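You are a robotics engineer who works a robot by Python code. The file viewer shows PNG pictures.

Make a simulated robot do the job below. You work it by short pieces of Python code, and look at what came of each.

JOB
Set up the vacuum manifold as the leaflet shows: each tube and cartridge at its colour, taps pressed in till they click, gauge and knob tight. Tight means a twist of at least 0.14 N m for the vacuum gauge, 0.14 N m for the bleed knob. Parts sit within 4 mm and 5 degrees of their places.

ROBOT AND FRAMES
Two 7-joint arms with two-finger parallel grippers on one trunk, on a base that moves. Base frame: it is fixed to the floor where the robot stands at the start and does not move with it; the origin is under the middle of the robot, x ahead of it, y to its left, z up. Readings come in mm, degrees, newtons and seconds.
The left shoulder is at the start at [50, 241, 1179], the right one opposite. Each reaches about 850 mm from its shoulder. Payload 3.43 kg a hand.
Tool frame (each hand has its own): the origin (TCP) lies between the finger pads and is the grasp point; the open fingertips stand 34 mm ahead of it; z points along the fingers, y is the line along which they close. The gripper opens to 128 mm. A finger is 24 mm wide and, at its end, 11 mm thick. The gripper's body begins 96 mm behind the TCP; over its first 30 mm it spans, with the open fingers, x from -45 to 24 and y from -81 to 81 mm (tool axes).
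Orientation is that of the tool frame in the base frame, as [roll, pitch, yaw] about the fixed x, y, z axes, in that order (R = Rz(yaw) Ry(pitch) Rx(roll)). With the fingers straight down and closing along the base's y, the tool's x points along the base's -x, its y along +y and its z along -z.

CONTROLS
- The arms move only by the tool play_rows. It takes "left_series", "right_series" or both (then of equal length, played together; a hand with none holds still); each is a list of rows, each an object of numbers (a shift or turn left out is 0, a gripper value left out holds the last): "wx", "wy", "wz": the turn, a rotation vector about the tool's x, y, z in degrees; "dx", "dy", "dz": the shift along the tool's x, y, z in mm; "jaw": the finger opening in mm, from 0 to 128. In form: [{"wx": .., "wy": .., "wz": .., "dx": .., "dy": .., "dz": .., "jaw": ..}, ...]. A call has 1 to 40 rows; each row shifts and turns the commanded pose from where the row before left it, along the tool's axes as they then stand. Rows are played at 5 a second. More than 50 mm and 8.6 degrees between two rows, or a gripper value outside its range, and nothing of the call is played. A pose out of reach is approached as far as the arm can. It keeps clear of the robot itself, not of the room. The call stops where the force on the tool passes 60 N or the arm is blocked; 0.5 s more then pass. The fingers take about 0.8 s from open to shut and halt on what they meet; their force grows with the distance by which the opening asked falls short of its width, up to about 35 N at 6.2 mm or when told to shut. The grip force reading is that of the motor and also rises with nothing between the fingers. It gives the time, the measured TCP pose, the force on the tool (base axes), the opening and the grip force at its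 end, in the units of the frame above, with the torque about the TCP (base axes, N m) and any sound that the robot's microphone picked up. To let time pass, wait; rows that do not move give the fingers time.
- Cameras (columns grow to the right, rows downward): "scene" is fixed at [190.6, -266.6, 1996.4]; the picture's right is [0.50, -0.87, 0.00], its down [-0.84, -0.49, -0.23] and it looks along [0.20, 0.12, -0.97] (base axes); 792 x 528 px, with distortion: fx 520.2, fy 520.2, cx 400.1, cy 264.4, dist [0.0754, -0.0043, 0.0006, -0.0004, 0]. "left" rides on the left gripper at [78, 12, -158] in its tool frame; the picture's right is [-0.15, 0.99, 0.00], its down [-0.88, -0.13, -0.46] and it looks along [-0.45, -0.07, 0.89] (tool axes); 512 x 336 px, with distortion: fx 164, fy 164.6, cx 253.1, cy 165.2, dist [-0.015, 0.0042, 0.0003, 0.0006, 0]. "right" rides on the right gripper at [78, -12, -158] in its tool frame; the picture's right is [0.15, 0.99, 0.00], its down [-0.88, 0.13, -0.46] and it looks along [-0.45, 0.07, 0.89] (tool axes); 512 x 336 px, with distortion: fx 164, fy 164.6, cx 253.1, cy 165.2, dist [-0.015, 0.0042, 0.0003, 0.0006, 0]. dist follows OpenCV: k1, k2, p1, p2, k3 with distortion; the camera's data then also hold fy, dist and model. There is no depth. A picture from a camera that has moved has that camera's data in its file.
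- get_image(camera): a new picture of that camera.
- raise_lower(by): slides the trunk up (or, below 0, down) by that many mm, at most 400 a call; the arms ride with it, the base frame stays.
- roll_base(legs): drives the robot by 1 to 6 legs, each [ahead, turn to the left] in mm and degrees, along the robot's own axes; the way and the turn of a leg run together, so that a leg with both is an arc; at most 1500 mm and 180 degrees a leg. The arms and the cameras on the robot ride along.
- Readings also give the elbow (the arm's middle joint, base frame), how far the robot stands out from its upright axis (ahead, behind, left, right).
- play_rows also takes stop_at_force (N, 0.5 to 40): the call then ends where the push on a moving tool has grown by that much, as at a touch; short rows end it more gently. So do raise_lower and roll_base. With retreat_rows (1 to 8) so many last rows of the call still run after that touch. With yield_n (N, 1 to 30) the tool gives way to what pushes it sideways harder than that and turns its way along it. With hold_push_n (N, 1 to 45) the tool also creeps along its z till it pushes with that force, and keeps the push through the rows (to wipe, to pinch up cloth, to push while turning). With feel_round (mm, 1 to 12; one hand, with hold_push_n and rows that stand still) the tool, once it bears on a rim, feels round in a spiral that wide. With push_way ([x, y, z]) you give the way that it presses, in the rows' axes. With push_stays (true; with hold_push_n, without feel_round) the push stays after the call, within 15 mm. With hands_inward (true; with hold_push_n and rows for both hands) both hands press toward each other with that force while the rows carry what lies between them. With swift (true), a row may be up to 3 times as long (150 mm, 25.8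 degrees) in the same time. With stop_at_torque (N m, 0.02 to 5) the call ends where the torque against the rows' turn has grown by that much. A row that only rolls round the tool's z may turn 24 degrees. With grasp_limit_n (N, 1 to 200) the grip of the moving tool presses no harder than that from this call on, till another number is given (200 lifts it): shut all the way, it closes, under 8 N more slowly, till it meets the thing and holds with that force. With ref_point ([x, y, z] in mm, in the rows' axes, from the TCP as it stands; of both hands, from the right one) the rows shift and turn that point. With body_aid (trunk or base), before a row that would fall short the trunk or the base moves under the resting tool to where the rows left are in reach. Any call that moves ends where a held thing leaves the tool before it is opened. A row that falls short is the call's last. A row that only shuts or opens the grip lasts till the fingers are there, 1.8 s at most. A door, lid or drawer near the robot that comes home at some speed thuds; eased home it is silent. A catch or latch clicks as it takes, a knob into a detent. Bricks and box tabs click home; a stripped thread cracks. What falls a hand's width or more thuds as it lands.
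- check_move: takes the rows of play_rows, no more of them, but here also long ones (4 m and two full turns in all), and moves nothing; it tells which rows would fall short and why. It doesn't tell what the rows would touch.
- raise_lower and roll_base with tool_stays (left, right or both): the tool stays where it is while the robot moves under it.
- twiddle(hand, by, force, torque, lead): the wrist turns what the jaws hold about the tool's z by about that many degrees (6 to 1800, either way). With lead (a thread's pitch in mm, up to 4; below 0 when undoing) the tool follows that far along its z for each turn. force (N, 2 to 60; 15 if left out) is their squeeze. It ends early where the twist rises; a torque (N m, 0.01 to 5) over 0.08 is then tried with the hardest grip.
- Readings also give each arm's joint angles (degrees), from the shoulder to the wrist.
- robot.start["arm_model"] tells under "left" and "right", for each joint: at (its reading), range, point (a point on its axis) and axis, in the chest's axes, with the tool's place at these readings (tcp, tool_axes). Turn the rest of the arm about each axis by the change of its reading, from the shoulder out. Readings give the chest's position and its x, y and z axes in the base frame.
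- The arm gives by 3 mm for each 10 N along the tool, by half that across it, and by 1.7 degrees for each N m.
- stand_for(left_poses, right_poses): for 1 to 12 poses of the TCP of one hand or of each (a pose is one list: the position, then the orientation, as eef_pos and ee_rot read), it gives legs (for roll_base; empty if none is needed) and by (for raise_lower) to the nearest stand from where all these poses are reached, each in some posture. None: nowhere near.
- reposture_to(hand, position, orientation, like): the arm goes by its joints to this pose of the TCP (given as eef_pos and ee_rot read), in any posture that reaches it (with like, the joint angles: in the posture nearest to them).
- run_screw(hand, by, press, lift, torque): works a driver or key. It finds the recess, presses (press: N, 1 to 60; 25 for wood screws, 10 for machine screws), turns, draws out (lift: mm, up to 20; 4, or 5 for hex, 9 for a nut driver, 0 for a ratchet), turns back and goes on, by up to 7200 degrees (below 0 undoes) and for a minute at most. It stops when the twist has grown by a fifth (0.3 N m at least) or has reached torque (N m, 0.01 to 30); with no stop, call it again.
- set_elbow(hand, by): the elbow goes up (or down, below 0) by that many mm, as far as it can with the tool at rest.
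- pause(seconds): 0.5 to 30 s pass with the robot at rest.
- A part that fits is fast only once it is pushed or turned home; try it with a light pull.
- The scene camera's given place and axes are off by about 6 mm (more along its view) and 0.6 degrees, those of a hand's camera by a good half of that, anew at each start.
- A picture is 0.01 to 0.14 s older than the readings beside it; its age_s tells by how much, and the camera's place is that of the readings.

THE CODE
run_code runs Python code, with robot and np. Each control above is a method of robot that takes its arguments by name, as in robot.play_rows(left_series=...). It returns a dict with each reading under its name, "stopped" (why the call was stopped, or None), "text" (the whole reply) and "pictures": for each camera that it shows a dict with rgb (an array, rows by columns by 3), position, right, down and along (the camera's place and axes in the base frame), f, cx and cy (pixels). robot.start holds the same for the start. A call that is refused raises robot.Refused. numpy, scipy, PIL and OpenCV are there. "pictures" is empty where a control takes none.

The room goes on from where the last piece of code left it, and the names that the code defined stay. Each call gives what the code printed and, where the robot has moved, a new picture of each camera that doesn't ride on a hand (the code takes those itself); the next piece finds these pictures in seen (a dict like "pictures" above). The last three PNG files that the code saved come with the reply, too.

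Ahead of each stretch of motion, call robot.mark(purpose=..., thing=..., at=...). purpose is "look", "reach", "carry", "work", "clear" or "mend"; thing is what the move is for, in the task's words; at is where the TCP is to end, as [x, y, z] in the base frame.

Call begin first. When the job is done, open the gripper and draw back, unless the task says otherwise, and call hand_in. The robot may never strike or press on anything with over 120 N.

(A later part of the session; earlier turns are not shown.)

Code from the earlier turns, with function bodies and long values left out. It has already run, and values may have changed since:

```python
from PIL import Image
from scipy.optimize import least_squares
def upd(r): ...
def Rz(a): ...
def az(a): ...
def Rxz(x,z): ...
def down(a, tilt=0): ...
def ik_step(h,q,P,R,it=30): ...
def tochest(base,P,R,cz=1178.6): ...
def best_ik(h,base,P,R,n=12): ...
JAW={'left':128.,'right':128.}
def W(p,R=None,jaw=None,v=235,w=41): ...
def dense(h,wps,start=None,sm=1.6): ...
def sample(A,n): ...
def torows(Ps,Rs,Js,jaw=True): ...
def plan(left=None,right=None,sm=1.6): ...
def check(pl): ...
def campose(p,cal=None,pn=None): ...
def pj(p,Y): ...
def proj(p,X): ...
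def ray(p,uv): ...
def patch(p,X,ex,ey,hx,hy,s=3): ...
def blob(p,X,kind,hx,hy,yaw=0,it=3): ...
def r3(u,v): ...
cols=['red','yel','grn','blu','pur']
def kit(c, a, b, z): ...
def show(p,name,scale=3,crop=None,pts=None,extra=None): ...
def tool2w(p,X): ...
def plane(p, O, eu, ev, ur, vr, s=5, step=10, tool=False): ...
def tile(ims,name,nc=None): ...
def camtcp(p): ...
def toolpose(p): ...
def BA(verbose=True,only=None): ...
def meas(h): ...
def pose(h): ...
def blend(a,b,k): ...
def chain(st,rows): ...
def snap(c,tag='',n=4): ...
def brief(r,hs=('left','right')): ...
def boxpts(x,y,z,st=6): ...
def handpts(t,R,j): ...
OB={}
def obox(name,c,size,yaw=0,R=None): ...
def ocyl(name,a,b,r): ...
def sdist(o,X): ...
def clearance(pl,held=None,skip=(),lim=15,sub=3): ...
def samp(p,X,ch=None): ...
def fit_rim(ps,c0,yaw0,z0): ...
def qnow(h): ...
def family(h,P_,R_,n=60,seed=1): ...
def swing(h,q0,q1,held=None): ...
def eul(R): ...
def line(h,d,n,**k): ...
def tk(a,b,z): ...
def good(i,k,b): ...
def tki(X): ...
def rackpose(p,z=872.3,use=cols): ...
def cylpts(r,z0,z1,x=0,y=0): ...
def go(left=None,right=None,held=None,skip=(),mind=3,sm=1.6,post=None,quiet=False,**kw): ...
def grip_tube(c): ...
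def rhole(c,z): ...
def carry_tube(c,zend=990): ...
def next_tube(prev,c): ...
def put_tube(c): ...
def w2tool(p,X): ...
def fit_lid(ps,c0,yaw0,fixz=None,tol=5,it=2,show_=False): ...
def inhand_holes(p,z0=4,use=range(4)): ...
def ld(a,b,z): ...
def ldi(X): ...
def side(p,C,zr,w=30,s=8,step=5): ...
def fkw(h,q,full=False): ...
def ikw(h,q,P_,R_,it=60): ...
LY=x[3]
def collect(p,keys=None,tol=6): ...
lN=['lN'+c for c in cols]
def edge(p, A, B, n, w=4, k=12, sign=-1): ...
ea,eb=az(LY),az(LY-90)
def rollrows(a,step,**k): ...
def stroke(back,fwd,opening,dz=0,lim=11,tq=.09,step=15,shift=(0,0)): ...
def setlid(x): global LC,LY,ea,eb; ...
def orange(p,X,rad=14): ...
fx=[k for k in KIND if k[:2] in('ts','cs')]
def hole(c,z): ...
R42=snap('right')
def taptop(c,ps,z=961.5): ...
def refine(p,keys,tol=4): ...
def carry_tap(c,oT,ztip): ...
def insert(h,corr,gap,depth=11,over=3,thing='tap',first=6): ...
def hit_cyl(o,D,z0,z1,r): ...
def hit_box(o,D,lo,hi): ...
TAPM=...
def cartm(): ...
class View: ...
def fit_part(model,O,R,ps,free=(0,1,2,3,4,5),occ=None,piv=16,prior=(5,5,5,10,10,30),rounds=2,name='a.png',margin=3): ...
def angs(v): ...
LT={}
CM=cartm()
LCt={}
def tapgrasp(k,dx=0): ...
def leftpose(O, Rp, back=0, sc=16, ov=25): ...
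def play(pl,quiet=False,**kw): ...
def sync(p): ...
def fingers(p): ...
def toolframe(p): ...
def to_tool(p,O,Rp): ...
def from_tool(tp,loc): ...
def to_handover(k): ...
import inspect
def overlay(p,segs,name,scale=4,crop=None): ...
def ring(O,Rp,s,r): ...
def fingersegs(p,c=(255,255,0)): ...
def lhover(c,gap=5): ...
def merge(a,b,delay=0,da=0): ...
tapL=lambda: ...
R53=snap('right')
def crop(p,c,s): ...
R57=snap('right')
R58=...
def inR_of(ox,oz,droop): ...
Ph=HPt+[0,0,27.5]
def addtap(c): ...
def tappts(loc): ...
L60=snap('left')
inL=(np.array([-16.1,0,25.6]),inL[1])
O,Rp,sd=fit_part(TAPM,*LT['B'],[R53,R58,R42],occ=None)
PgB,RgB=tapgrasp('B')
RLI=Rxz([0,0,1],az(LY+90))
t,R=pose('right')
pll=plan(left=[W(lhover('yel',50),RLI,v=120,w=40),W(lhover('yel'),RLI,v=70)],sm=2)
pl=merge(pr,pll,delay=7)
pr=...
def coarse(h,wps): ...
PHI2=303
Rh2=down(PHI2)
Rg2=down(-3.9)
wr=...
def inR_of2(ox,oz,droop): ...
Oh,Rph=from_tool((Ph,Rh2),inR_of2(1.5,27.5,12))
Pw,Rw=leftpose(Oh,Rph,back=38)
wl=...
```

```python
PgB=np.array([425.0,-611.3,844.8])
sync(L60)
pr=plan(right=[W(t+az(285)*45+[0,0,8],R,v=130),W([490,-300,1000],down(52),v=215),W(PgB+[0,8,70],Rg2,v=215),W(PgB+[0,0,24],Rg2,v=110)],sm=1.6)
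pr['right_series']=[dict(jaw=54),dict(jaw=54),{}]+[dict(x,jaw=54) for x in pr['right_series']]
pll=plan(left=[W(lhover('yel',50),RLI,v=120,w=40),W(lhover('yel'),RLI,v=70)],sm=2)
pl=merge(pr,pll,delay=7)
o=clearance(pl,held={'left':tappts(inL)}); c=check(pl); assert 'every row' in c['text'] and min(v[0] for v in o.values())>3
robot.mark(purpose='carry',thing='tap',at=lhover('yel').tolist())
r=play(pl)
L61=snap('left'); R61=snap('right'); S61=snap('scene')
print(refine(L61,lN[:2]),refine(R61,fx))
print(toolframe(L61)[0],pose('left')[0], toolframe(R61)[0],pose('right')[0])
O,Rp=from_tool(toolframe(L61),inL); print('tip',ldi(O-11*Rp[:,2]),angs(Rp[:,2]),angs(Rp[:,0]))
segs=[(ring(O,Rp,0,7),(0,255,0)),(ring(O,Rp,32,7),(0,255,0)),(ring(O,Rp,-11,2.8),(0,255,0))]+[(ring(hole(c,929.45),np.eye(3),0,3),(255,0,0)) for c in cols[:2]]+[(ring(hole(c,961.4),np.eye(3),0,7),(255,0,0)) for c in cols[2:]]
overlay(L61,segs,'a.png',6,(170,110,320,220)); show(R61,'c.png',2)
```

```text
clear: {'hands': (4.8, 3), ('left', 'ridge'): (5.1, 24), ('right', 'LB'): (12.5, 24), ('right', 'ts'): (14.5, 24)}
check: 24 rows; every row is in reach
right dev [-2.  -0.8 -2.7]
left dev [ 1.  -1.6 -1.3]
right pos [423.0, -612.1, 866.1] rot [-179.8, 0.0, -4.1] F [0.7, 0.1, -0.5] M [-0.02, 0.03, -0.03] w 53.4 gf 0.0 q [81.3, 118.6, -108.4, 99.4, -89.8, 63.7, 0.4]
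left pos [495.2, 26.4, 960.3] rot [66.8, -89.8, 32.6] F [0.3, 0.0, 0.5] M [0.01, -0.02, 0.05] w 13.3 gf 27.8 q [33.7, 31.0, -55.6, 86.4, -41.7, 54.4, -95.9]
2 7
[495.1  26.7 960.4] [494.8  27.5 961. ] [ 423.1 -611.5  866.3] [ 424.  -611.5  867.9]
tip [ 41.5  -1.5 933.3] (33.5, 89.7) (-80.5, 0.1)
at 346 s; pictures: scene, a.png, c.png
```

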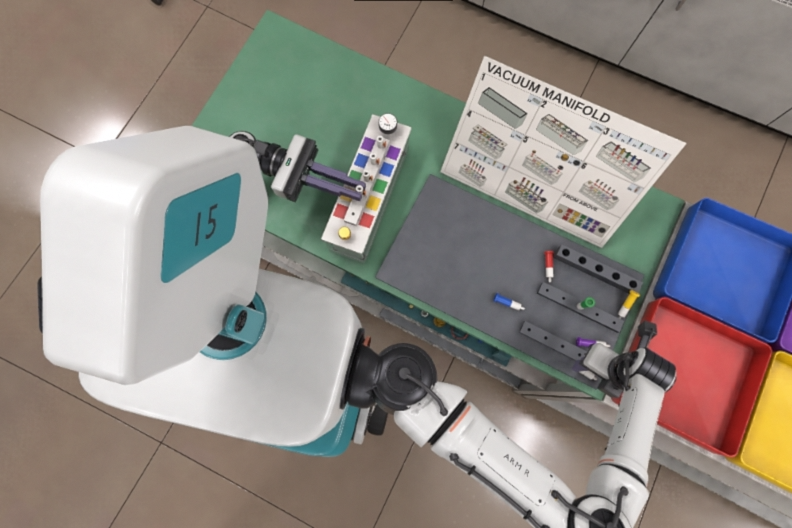

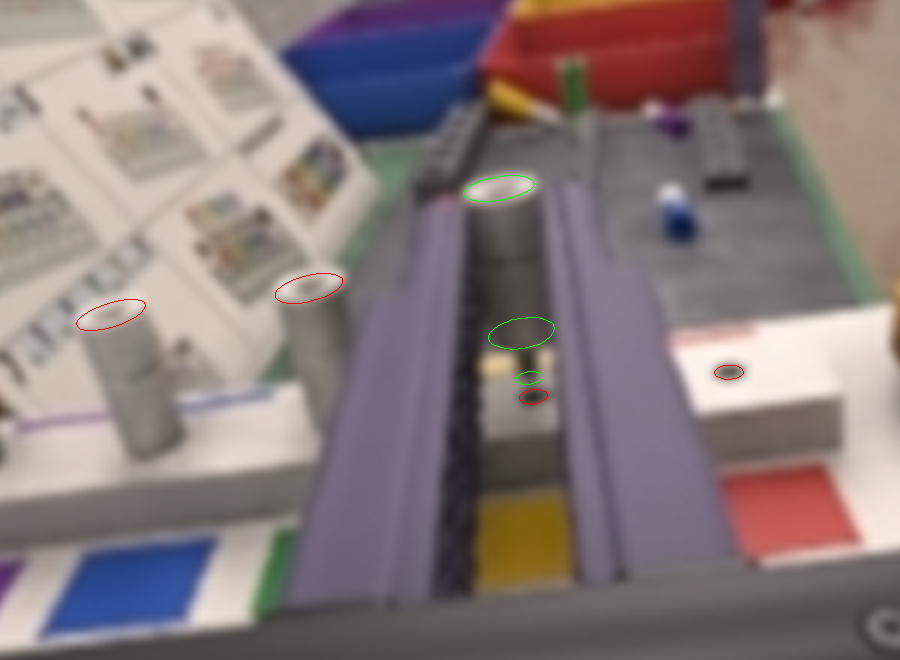

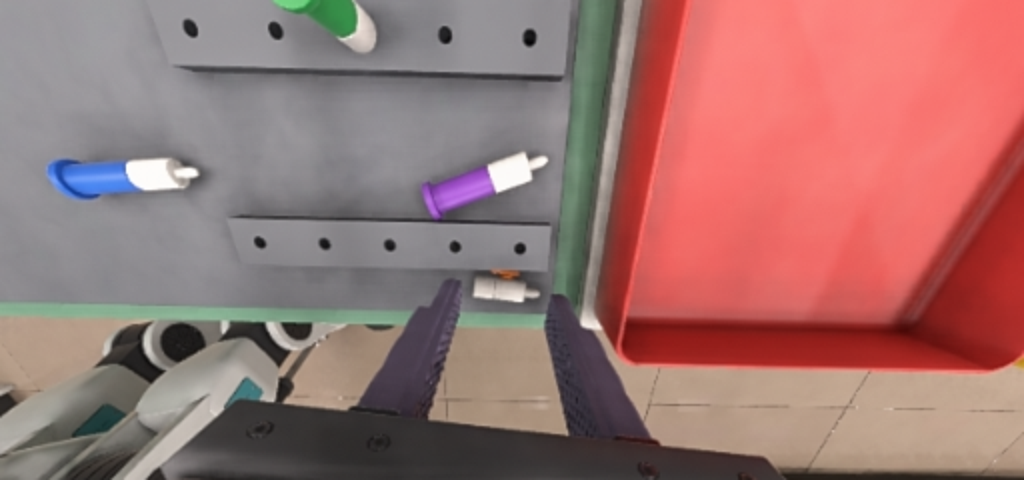

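```python
def onplane(p,uv,z):
    o,Rc_=campose(p)
    x=least_squares(lambda v: pj(p,((np.r_[v,z]-o)@Rc_)[None])[0]-uv,[500,0]).x; return np.r_[x,z]
def scene_pt(S_,X,sz=5.5):
    b=blob(S_,X,'dark',sz,sz,LY); return None if b is None else ldi(onplane(S_,b['uv'],X[2])).round(1)
top=O+32*Rp[:,2]
print('held',ldi(top),scene_pt(S61,top),[scene_pt(S61,hole(c,961.4)) for c in cols[2:]],scene_pt(S61,hole('red',929.45)))
```

```text
held [ 41.3  -1.4 976.3] [ 42.3  -2.1 976.3] [array([  0.2,   0.4, 961.4]), array([-42.4,   0.3, 961.4]), array([-84.2,   0.9, 961.4])] [ 83.9  -0.3 929.4]
at 346 s; pictures: none, as the robot has not moved
```

```python
sync(L61)
robot.mark(purpose='carry',thing='tap',at=(pose('left')[0]-[0,0,10]).tolist())
r=insert('left',ea*.3+eb*1.8,3.9,over=3)
L62=snap('left'); print(refine(L62,lN[:1]))
O,Rp=from_tool(toolframe(L62),inL); print('bottom',ldi(O),angs(Rp[:,2]),angs(Rp[:,0]),pose('left')[0])
segs=[(ring(O,Rp,32,7),(0,255,0))]+[(ring(hole(c,929.45),np.eye(3),0,3),(255,0,0)) for c in cols[:1]]+[(ring(hole(c,961.4),np.eye(3),0,7),(255,0,0)) for c in cols[1:]]
overlay(L62,segs,'a.png',6,(170,110,320,220))
```

```text
left dev [0.1 0.3 0.5]
left pos [494.6, 28.8, 951.0] rot [59.4, -89.8, 40.2] F [-0.2, -0.2, 0.3] M [-0.01, -0.03, -0.02] w 13.3 gf 27.7 q [33.0, 30.6, -55.5, 85.0, -41.6, 55.2, -97.3]
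left dev [0.1 1.1 3.6]
left pos [494.6, 29.7, 946.2] rot [5.6, -89.1, 94.1] F [0.8, -0.6, 7.6] M [-0.25, -0.1, 0.01] w 13.3 gf 27.2 q [32.3, 29.8, -55.0, 83.5, -41.1, 56.2, -98.9]
  > left_mean force: [1.06, -0.62, 6.68]
  > right_mean force: [-0.15, -0.31, -0.11]
  > heard: snap
1
bottom [ 41.6   0.6 931.3] (93.7, 89.1) (-80.4, 0.9) [494.5  28.6 942.6]
at 348 s; pictures: scene, a.png
```

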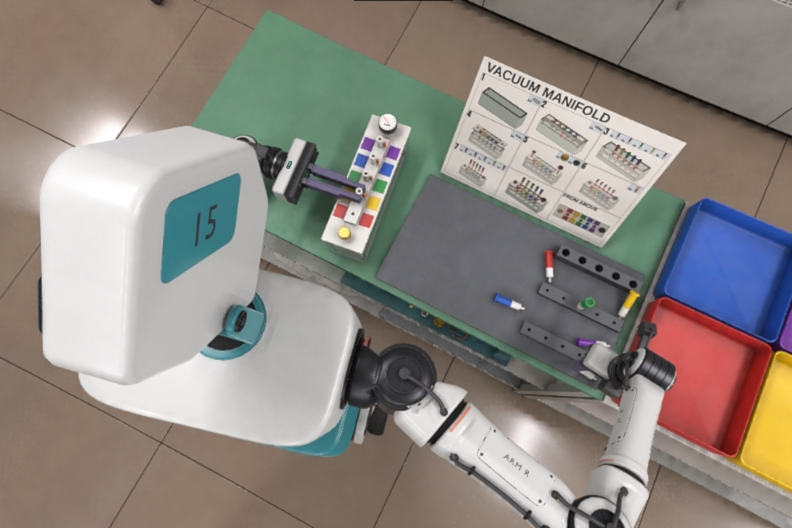

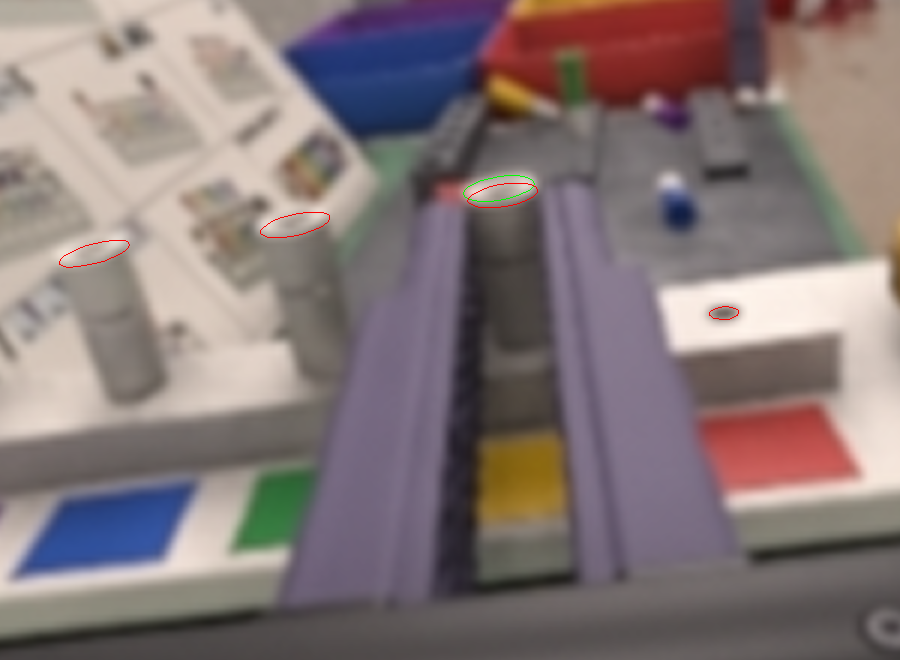

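```python
r=play({'left_series':line('left',[0,0,5.2],2)+[{},{}]})
L63=snap('left'); print([ (blob(p,hole('red',929.45),'dark',5.5,5.5,LY) or {}).get('uv') for p in (L62,L63)])
R63=snap('right'); print(refine(R63,fx))
O,Rp,sd=fit_part(TAPM,*LT['B'],[R63,R53,R58],occ=fingers(R63)); print('B',O-11*Rp[:,2],O+32*Rp[:,2],angs(Rp[:,0]),angs(Rp[:,2]),sd); LTn=(O,Rp)
Image.fromarray(np.array(plane(R63,[426,-612,816],[0,-1,0],[1,0,0],(-50,70),(-30,40),9,5))).save('b.png')
```

```text
left dev [-0.6  1.1 -0.4]
left pos [493.9, 29.7, 947.4] rot [105.1, -89.7, -5.5] F [-0.8, 0.8, 0.7] M [0.03, 0.01, -0.03] w 13.3 gf 27.6 q [32.8, 30.5, -55.5, 84.6, -41.8, 55.5, -97.6]
  > left_mean force: [0.61, -0.73, -0.02]
  > right_mean force: [-0.16, -0.08, 0.11]
[array([290.2, 161.7]), array([290. , 161.6])]
7
B [ 425.3 -633.3  815.8] [ 428.7 -590.7  819.6] (-3.4, -13.6) (85.4, 5.1) [0.  0.1 0.1 0.2 0.1 0.4]
at 350 s; pictures: scene, a.png, b.png
```

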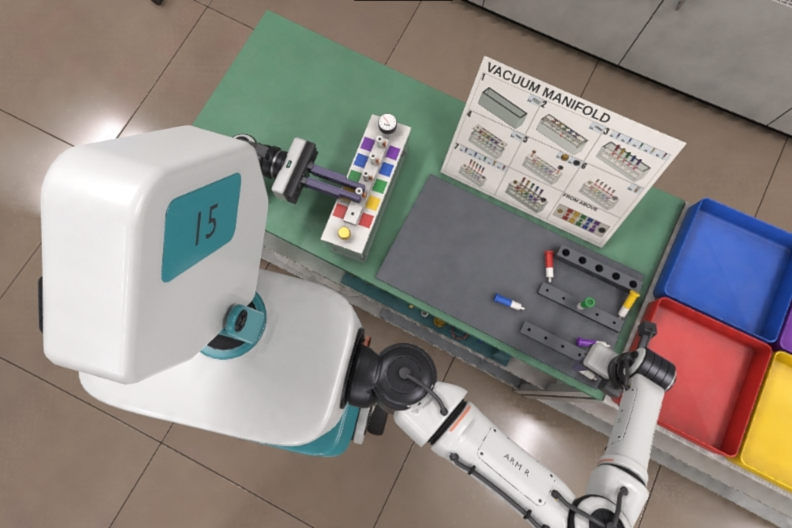

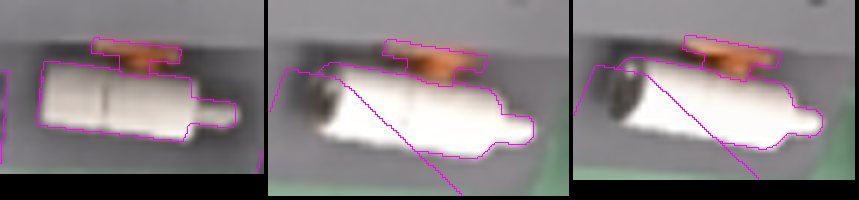

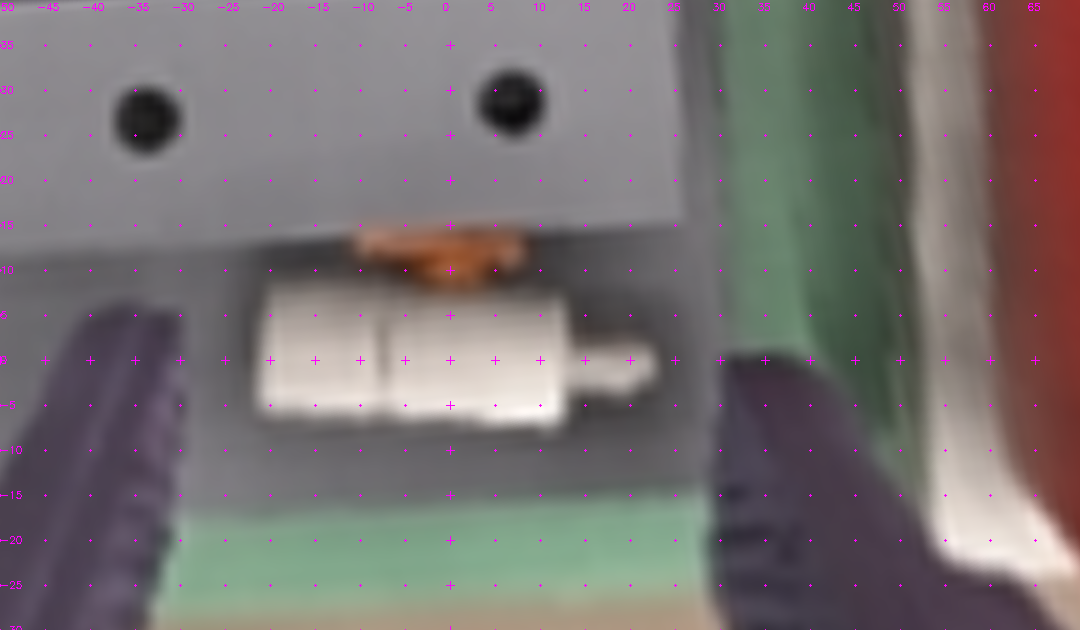

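```python
sync(R63); addtap('yel')
PgB=np.array([423.3,-612.7,844.6]); Rg2=down(-3)
robot.mark(purpose='reach',thing='tap',at=PgB.tolist())
pr=plan(right=[W(PgB+[0,0,15],Rg2,v=25),W(PgB,Rg2,v=25)],sm=.8); print(len(pr['right_series']))
pll={'left_series':line('left',[0,0,-2.2],1)+[{},dict(jaw=26),{},{}]+[dict(dx=.8,dz=-4.9)]*2}
pl=merge(pr,pll); clearance(pl,skip=('LB','Tyel'))
r=play(pl,stop_at_force=7)
R64=snap('right'); refine(R64,fx); print(toolframe(R64)[0], to_tool(R64,*LTn)[0])
show(R64,'a.png',5,(190,110,340,220))
if not r['stopped']:
    r=play({'right_series':[dict(jaw=0)]},grasp_limit_n=15)
    R65=snap('right'); refine(R65,fx)
    O,Rp=from_tool(toolframe(R65),inR_of2(3,27.8,13.5))
    O,Rp,sd=fit_part(TAPM,O,Rp,[R65],free=(0,1,5),occ=fingers(R65),name='b.png'); print(to_tool(R65,O,Rp),angs(Rp[:,0]),sd)
```

```text
6
clear: {('left', 'ridge'): (3.9, 5), ('right', 'ts'): (2.0, 7), ('left', 'Tgrn'): (10.6, 3), ('right', 'mat'): (2.1, 7), ('right', 'table'): (10.6, 7)}
right dev [0.8 0.8 0.4]
left dev [-0.1 -1.1  1.6]
right pos [424.1, -611.9, 845.0] rot [179.9, -0.3, -3.3] F [-0.1, -1.3, -0.2] M [-0.03, 0.0, 0.02] w 53.4 gf 0.1 q [81.0, 116.6, -112.2, 97.9, -90.2, 59.3, 0.2]
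left pos [492.5, 37.7, 948.6] rot [73.7, -89.8, 25.7] F [-0.6, 0.2, -0.3] M [0.03, 0.04, -0.03] w 26.1 gf 0.1 q [32.6, 31.3, -54.8, 84.2, -41.2, 56.7, -98.0]
[ 423.8 -611.5  844.8] [ 2.8 10.6 28.1]
right dev [1.1 0.7 0. ]
right pos [424.4, -611.7, 845.0] rot [179.9, -0.2, -3.0] F [-0.6, -0.1, 1.0] M [-0.01, -0.01, -0.03] w 42.7 gf 13.5 q [83.5, 116.9, -113.6, 97.8, -91.2, 60.2, -0.2]
  > left_mean force: [0.19, 0.21, 0.18]
  > right_mean force: [-0.03, -0.03, -0.08]
(array([ 2.3, 10.6, 28. ]), array([[ 1. , -0.1,  0. ],
       [-0. ,  0. , -1. ],
       [ 0.1,  1. , -0. ]])) (-2.9, -7.3) [0.1 0.3 1.4]
at 353 s; pictures: scene, a.png, b.png
```

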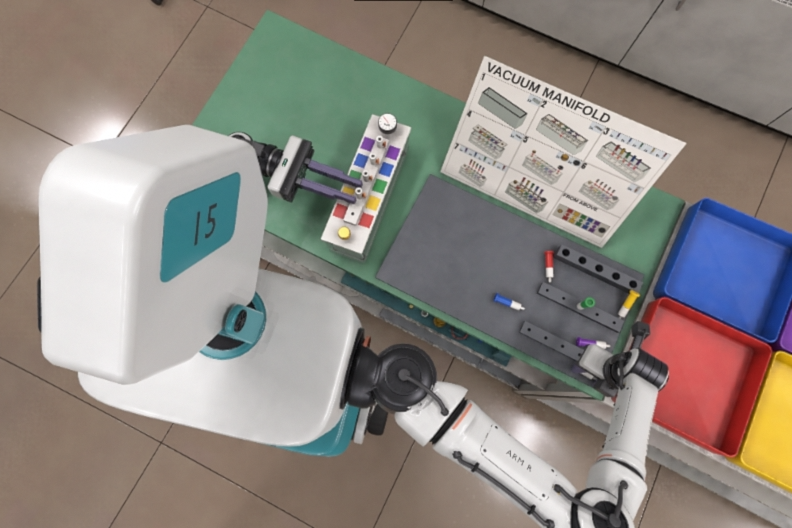

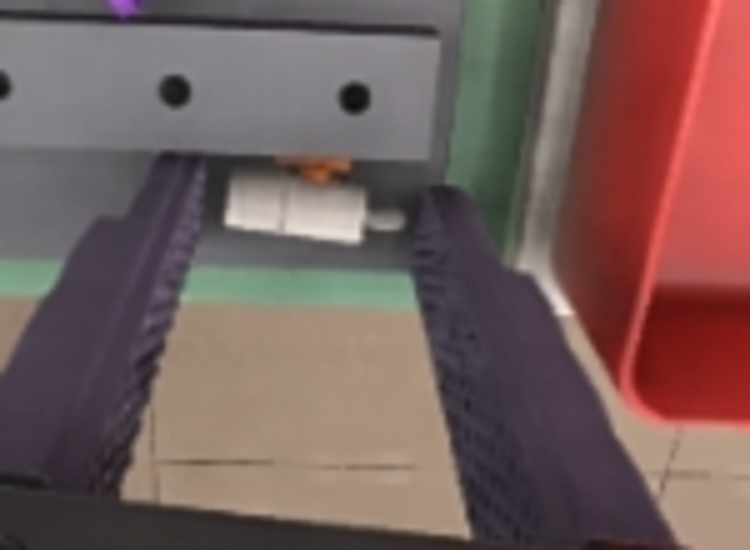

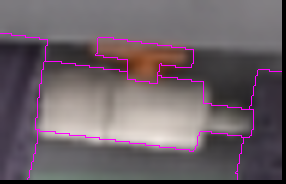

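```python
inR=inR_of2(2.3,28,11); sync(R65); OB.pop('LB',None)
t,R=pose('right')
pr=plan(right=[W(t+[-3,0,26],R,v=70),W([465,-300,1000],down(-28),v=210),W(Ph+az(PHI2-15)*40,Rh2,v=210),W(Ph,Rh2,v=120)],sm=2.2)
Oh,Rph=from_tool((Ph,Rh2),inR); Pw,Rw=leftpose(Oh,Rph,back=40)
tl_,Rl_=pose('left')
pll=plan(left=[W(tl_+eb*30+[0,0,25],Rl_,v=90),W(Pw,Rw,jaw=30,v=110,w=38)],sm=2)
pl=merge(pr,pll); o=clearance(pl,held={'right':tappts(inR)}); c=check(pl)
assert 'every row' in c['text'] and min(v[0] for k,v in o.items() if v[1]>1)>1
robot.mark(purpose='carry',thing='tap',at=Ph.tolist())
r=play(pl)
L66=snap('left'); R66=snap('right'); S66=snap('scene')
print(refine(L66,lN[:1]),refine(R66,lN[:1]))
O,Rp=from_tool(toolframe(R66),inR); print(to_tool(L66,O,Rp))
segs=[(ring(O,Rp,0,7),(0,255,0)),(ring(O,Rp,32,7),(0,255,0)),(ring(O,Rp,-11,2.8),(0,255,0))]
overlay(L66,segs+fingersegs(R66,(0,255,255)),'a.png',6,(190,110,320,220)); overlay(R66,segs+fingersegs(L66),'b.png',6,(200,110,330,220))
```

```text
clear: {('left', 'ridge'): (7.1, 1), ('left', 'Tgrn'): (11.0, 1), ('left', 'Tyel'): (6.3, 1), ('right', 'table'): (11.1, 1), ('right', 'mat'): (2.6, 1), ('right', 'ts'): (0.6, 1), 'hands': (11.9, 22)}
check: 22 rows; every row is in reach
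right dev [ 1.8 -0.8  1. ]
left dev [ 0.8  3.2 -0.4]
right pos [501.8, 69.2, 1058.5] rot [-179.8, 0.1, -57.1] F [-0.6, 0.1, -0.5] M [-0.01, 0.0, 0.01] w 42.7 gf 13.8 q [95.8, 12.6, -83.7, 91.1, -84.3, 97.2, 152.6]
left pos [471.8, 127.7, 1041.5] rot [100.8, -0.1, 32.9] F [-0.3, -0.1, -0.6] M [0.02, 0.01, -0.02] w 29.4 gf 0.0 q [57.8, 66.4, -80.6, 121.5, -24.2, 17.1, -0.7]
0 1
(array([-17.1,   1.5,  68.3]), array([[ 0.,  0.,  1.],
       [-0., -1.,  0.],
       [ 1., -0., -0.]]))
at 358 s; pictures: scene, a.png, b.png
```

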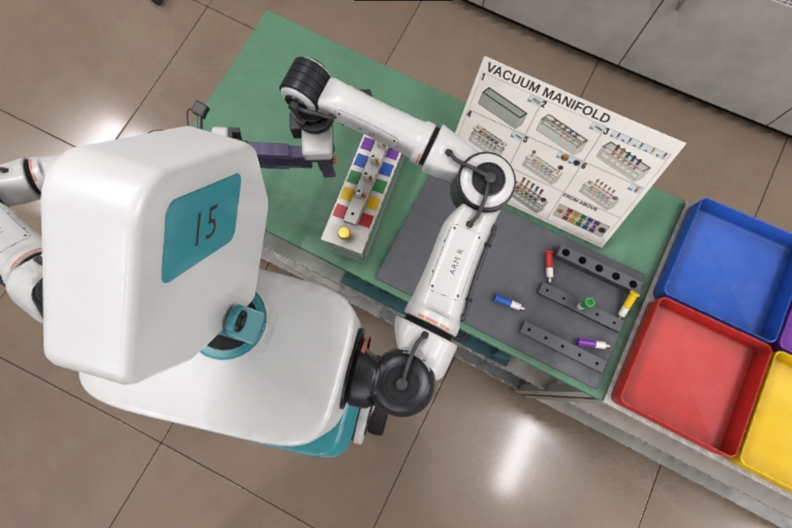

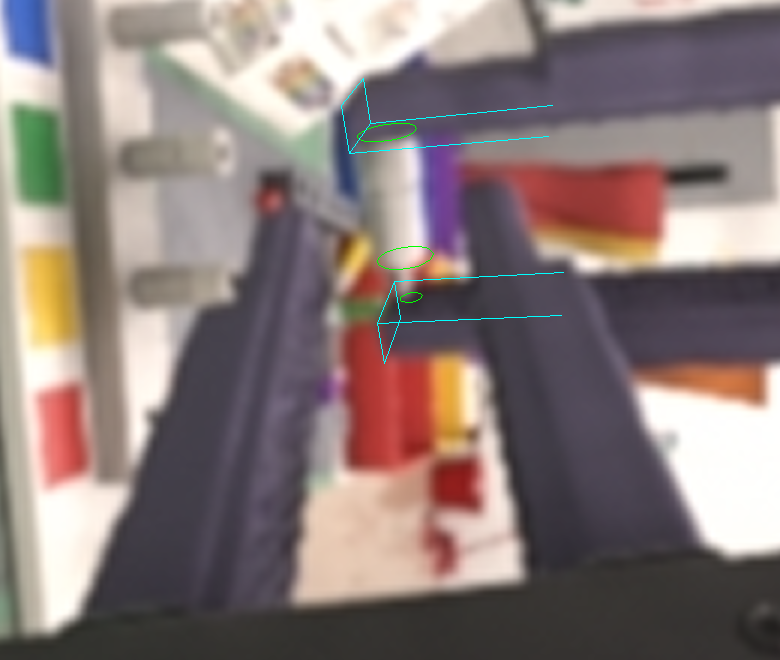

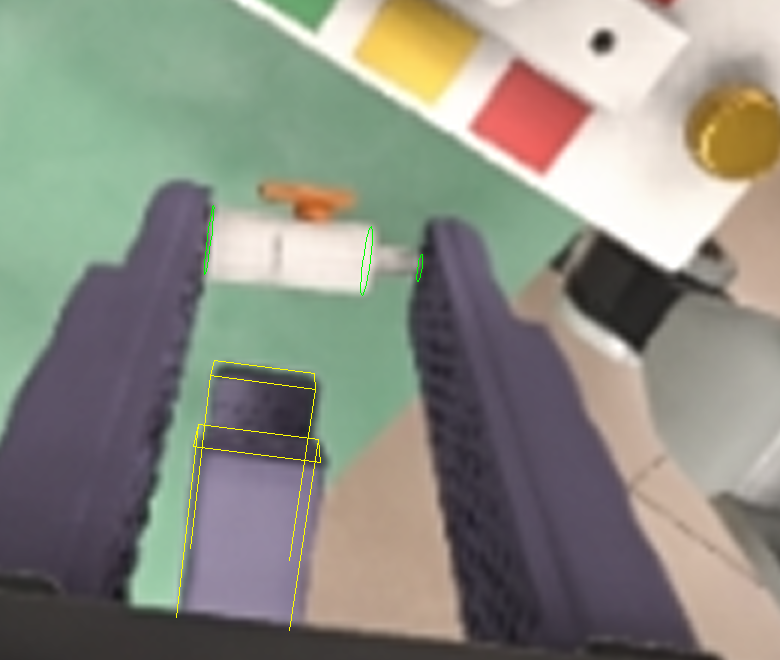

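```python
O2,Rp2,sd=fit_part(TAPM,O,Rp,[R66],free=(0,2,5),occ=fingers(R66),name='c.png'); print(to_tool(R66,O2,Rp2)[0],angs(Rp2[:,0]),sd)
sync(L66); sync(R66)
tl_,Rl_=pose('left'); d=np.array([0,.5,43.])
robot.mark(purpose='reach',thing='tap',at=(tl_+Rl_@d).tolist())
rows=[dict(dy=.3,dz=10),dict(dy=.2,dz=15),dict(dz=13),dict(dz=5),{},dict(jaw=0)]
r=play({'left_series':rows},grasp_limit_n=30); brief(r,['right'])
L67=snap('left'); R67=snap('right'); print(refine(L67,lN[:1]),refine(R67,lN[:1]))
O,Rp=from_tool(toolframe(R67),inR); print(to_tool(L67,O,Rp))
segs=[(ring(O,Rp,0,7),(0,255,0)),(ring(O,Rp,32,7),(0,255,0)),(ring(O,Rp,-11,2.8),(0,255,0))]
overlay(L67,segs,'a.png',6,(190,110,320,220)); overlay(R67,segs+fingersegs(L67),'b.png',6,(200,110,330,220))
```

```text
[ 2.2 11.  28. ] (-57.0, -14.2) [0.  0.  1.1]
left dev [-0.6 -0.7  0.7]
left pos [494.2, 90.2, 1034.5] rot [101.2, -0.3, 32.8] F [-1.5, 1.0, -0.1] M [0.08, -0.1, -0.01] w 13.4 gf 28.1 q [63.3, 58.3, -87.0, 119.2, -28.0, 10.7, 3.5]
  > left_mean force: [0.04, -0.01, -0.01]
  > right_mean force: [-0.15, 0.08, 0.0]
right pos [501.7, 69.0, 1058.6] rot [179.9, 0.1, -57.2] F [0.0, -0.8, -0.4] M [-0.04, 0.1, 0.03] w 42.7 gf 13.1 q [95.7, 12.6, -83.7, 90.9, -84.1, 97.3, 152.4]
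  > left_mean force: [0.04, -0.01, -0.01]
  > right_mean force: [-0.15, 0.08, 0.0]
1 1
(array([-16.1,  -0.2,  25. ]), array([[ 0., -0.,  1.],
       [ 0., -1., -0.],
       [ 1.,  0., -0.]]))
at 360 s; pictures: scene, c.png, a.png, b.png
```

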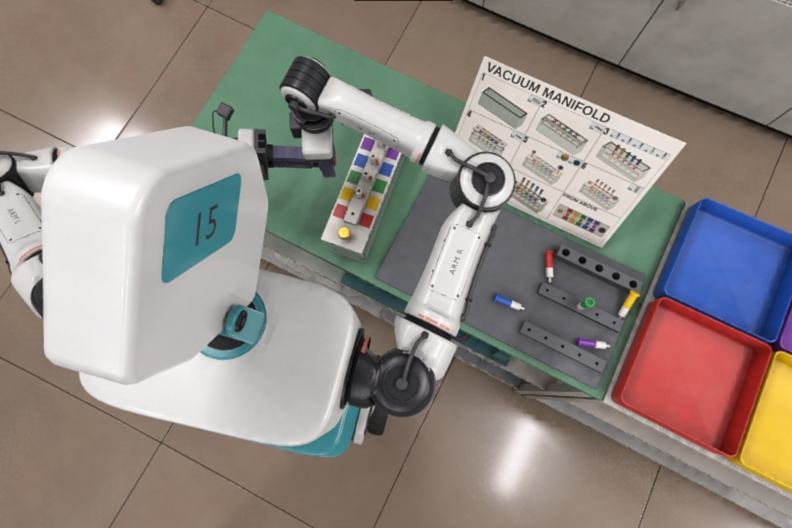

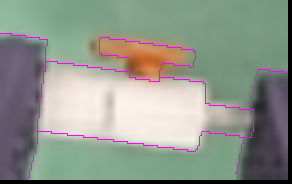

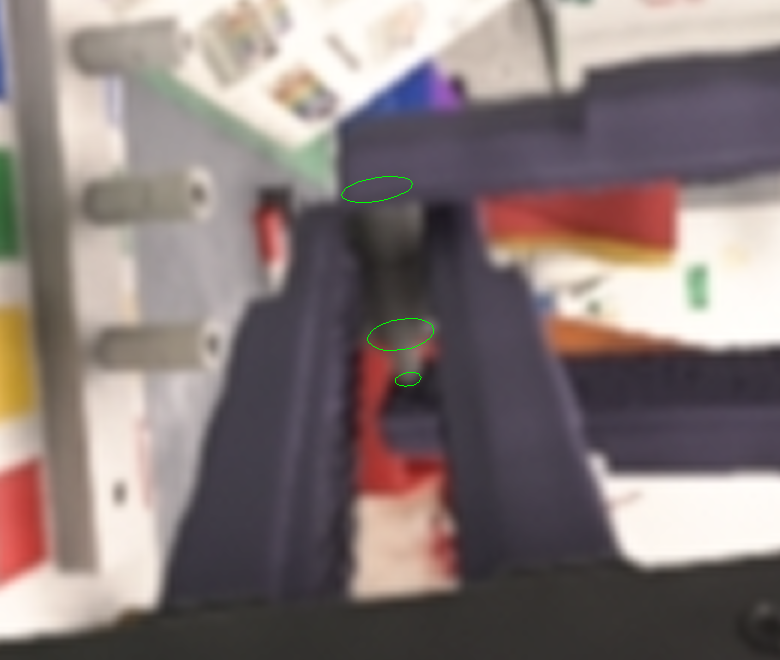

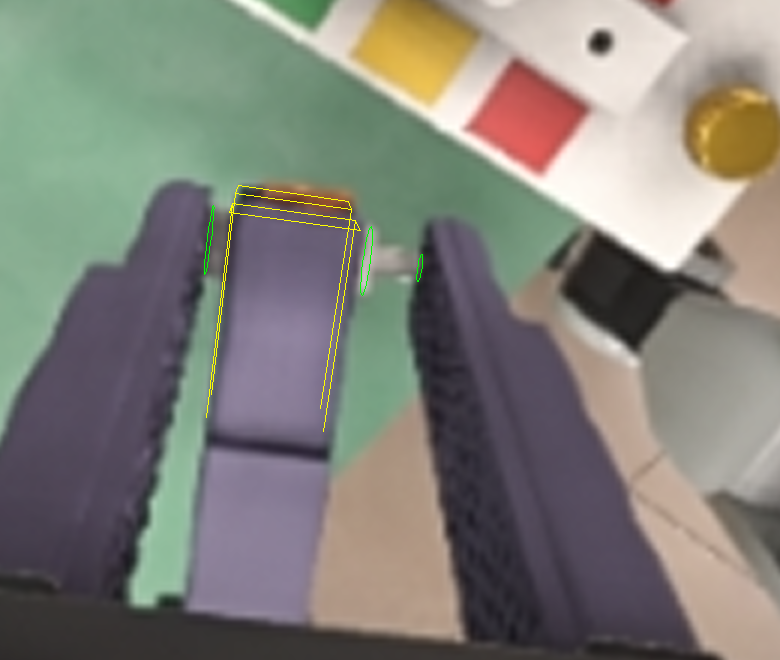

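```python
print(CM); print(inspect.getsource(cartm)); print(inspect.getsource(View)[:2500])
for c in LCt: O,Rp=LCt[c]; print(c,O,angs(Rp[:,2]))
print(OB['us'],OB['cs'],OB['bin'],OB['leaf'])
show(S66,'a.png',6,(485,225,665,400))
Image.fromarray(np.array(plane(R61,[495,-595,817],[0,-1,0],[1,0,0],(-55,55),(-45,40),9,5))).save('b.png')
```

```text
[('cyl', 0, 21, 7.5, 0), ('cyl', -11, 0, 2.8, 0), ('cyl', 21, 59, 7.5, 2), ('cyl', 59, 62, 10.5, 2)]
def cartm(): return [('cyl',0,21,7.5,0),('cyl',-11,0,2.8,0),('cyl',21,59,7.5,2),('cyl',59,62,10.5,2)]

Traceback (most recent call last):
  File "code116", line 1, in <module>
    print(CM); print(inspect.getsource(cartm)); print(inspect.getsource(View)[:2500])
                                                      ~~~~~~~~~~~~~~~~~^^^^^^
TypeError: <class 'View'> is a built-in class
at 360 s; pictures: none, as the robot has not moved
```

```python
for c in LCt: O,Rp=LCt[c]; print(c,O,angs(Rp[:,2]))
print(OB['us'],OB['cs'],OB['bin'],OB['leaf'],sep='\n')
show(S66,'a.png',6,(485,225,665,400))
Image.fromarray(np.array(plane(R61,[495,-595,817],[0,-1,0],[1,0,0],(-55,55),(-45,40),9,5))).save('b.png')
O,Rp,sd=fit_part(CM,*LCt['pur'],[R61,R53,R57,S66],free=(0,1,2,3,4),name='c.png'); print('pur',O-11*Rp[:,2],O+62*Rp[:,2],angs(Rp[:,2]),sd); LCn=(O,Rp)
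```

```text
blu [ 483.7 -419.8  818. ] (98.2, -1.1)
pur [ 500.  -619.3  814.7] (110.6, 7.2)
red [ 579.9 -447.3  815.1] (28.9, 5.4)
yel [ 585.6 -623.8  815.1] (14.9, 46.9)
('box', array([ 651., -531.,  819.]), array([[ 1., -0.,  0.],
       [ 0.,  1.,  0.],
       [ 0.,  0.,  1.]]), array([18. , 97.5, 14. ]))
('box', array([ 551.5, -534.3,  814.3]), array([[ 1., -0.,  0.],
       [ 0.,  1.,  0.],
       [ 0.,  0.,  1.]]), array([14. , 97.5,  8. ]))
('box', array([ 640., -912.,  830.]), array([[ 1., -0.,  0.],
       [ 0.,  1.,  0.],
       [ 0.,  0.,  1.]]), array([240., 235.,  31.]))
('box', array([ 775. , -306. ,  932.1]), array([[ 0. ,  0.5, -0.9],
       [-1. ,  0. , -0. ],
       [ 0. ,  0.9,  0.5]]), array([212.5, 151. ,   2. ]))
pur [ 504.7 -629.3  814.3] [ 477.6 -561.9  821.2] (111.9, 5.4) [0.  0.  0.  0.  0.1]
at 360 s; pictures: a.png, b.png, c.png
```

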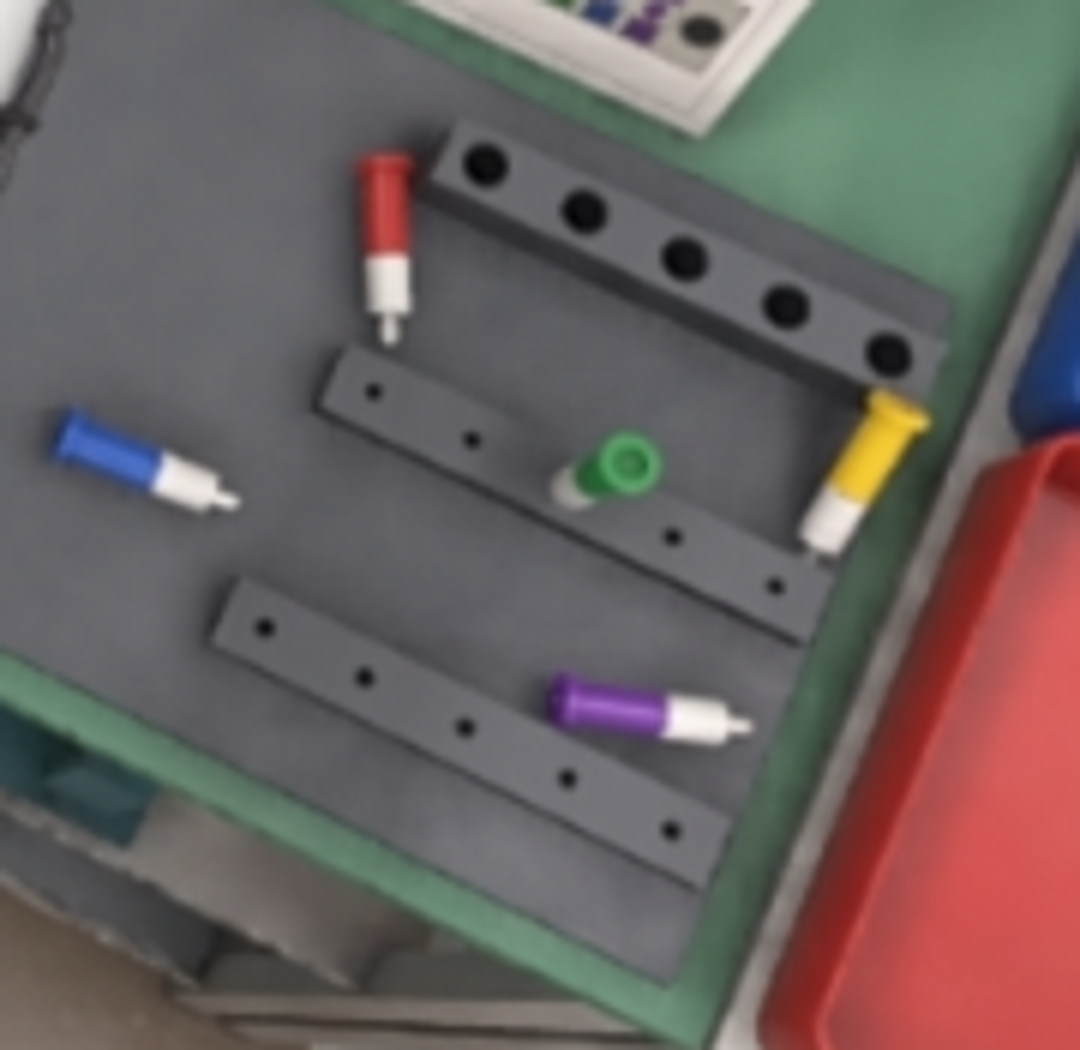

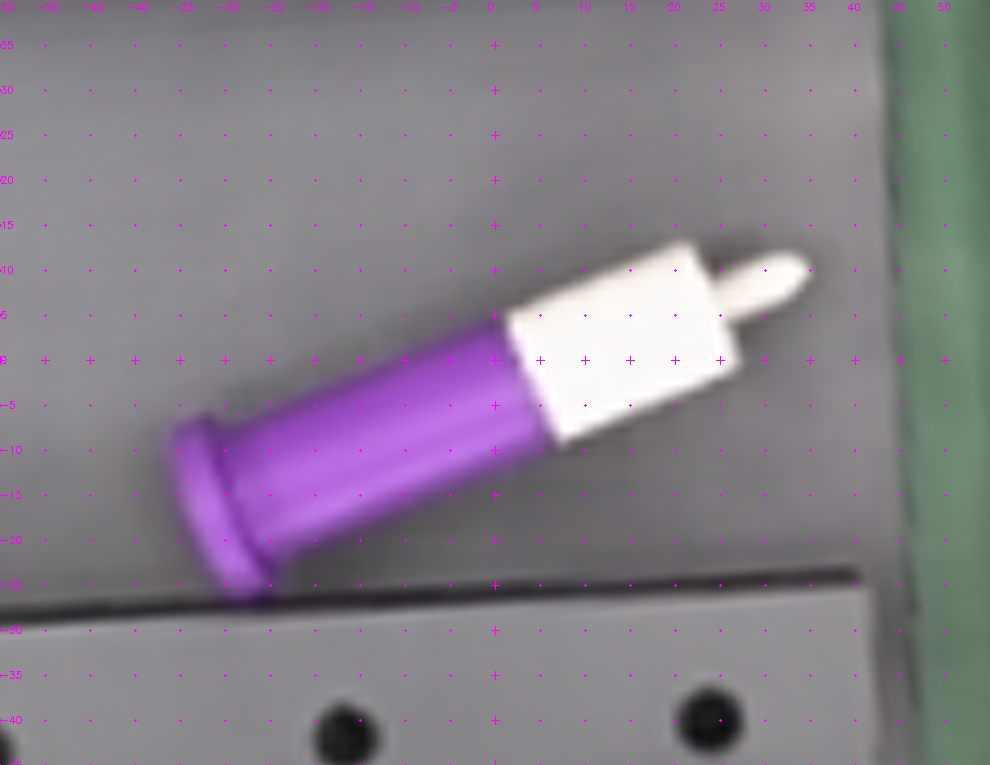

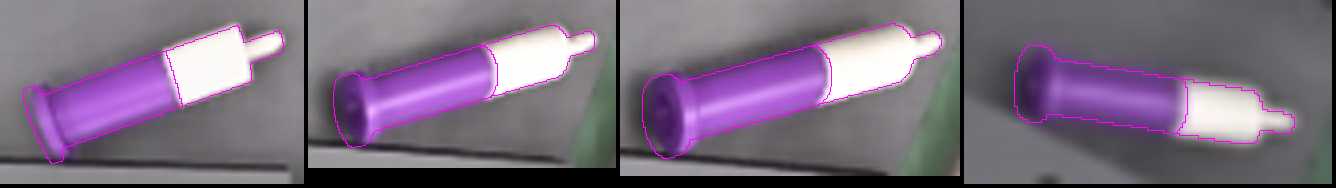

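```python
LCt['pur']=LCn
def cartgrasp(c,s=14.5,el=2.9,ov=27.3,off=0,z=None):
    O,Rp=LCt[c]; a=angs(Rp[:,2])[0]; Rg=down(a,-el); C=O+s*Rp[:,2]
    if z is not None: C[2]=z
    return C-ov*Rg[:,2]+off*Rg[:,1],Rg
PgC,RgC=cartgrasp('pur',off=1.5,z=816.8); print(PgC,RgC.round(2))
inL=(np.array([-16.1,0,25.1]),inL[1]); RLI=Rxz([0,0,1],az(LY+90-3))
sync(L67); t,R=pose('right'); JAW['right']=54
pr=plan(right=[W(t+az(PHI2)*45+[0,0,8],R,v=130),W([500,-280,1010],down(28),jaw=40,v=215),W(PgC+[0,10,90],down(108),jaw=22,v=215),W(PgC+[0,0,26],RgC,v=110)],sm=1.6)
pr['right_series']=[dict(jaw=54),dict(jaw=54),{}]+pr['right_series']
pll=plan(left=[W(lhover('red',55),RLI,v=120,w=36),W(lhover('red'),RLI,v=65)],sm=2)
pl=merge(pr,pll,delay=8)
o=clearance(pl,held={'left':tappts(inL)}); c=check(pl)
```

```text
[ 497.2 -606.5  844.1] [[-0.4  0.9 -0. ]
 [ 0.9  0.4  0.1]
 [ 0.1 -0.  -1. ]]
clear: {'hands': (5.3, 4), ('left', 'ridge'): (5.0, 28), ('right', 'cpur'): (13.0, 30)}
check: 30 rows; every row is in reach
at 360 s; pictures: scene
```

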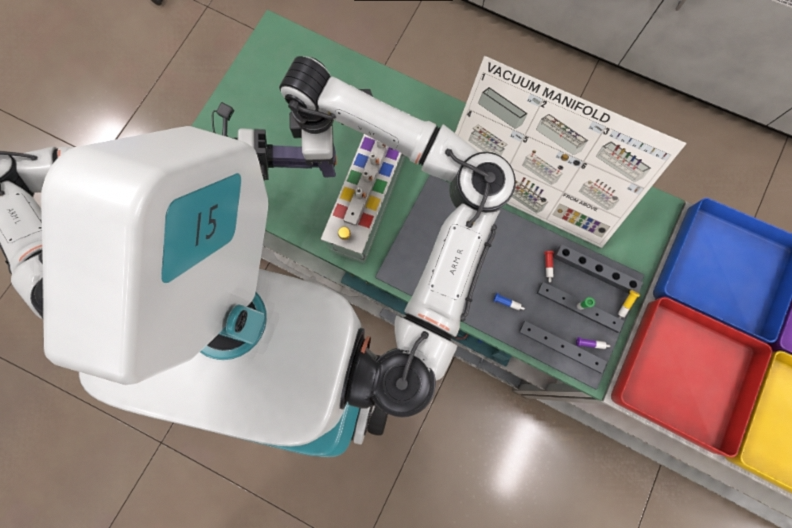

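```python
robot.mark(purpose='carry',thing='tap',at=lhover('red').tolist())
r=play(pl)
L68=snap('left'); R68=snap('right'); S68=snap('scene')
print(refine(L68,lN[:1]),refine(R68,fx))
print(toolframe(L68)[0],pose('left')[0], toolframe(R68)[0],pose('right')[0])
O,Rp=from_tool(toolframe(L68),inL); print('tip',ldi(O-11*Rp[:,2]),angs(Rp[:,2]),angs(Rp[:,0]))
top=O+32*Rp[:,2]
print('held',ldi(top),scene_pt(S68,top),[scene_pt(S68,hole(c,961.4)) for c in cols[1:]])
segs=[(ring(O,Rp,0,7),(0,255,0)),(ring(O,Rp,32,7),(0,255,0)),(ring(O,Rp,-11,2.8),(0,255,0))]+[(ring(hole(c,929.45),np.eye(3),0,3),(255,0,0)) for c in cols[:1]]+[(ring(hole(c,961.4),np.eye(3),0,7),(255,0,0)) for c in cols[1:]]
overlay(L68,segs,'a.png',6,(130,110,320,220)); show(S68,'b.png',9,(315,115,415,245)); show(R68,'c.png',2)
```

```text
right dev [-1.8 -0.   0.9]
left dev [-0.5 -0.8 -1.1]
right pos [495.4, -606.5, 871.0] rot [179.9, -2.8, 111.7] F [-0.2, -0.5, -0.9] M [0.01, 0.02, 0.01] w 23.9 gf 0.1 q [77.6, 105.4, -103.1, 86.6, -82.0, 66.4, -117.0]
left pos [453.7, 19.9, 960.4] rot [20.8, -89.9, 76.1] F [-0.2, -0.1, -0.5] M [0.01, -0.02, -0.01] w 13.3 gf 27.7 q [28.2, 33.5, -52.9, 93.7, -45.3, 55.0, -93.9]
1 5
[453.7  20.3 961.4] [454.   20.8 961. ] [ 495.2 -605.8  870. ] [ 496.3 -606.1  870.5]
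tip [ 84.4  -0.5 934.4] (80.2, 89.8) (-83.1, 0.2)
held [ 84.4  -0.3 977.4] [ 84.9   1.5 977.4] [array([ 42.2,   0.5, 961.4]), array([  0.3,   1.1, 961.4]), array([-42. ,   1. , 961.4]), array([-83.8,   1.5, 961.4])]
at 368 s; pictures: scene, a.png, b.png, c.png
```

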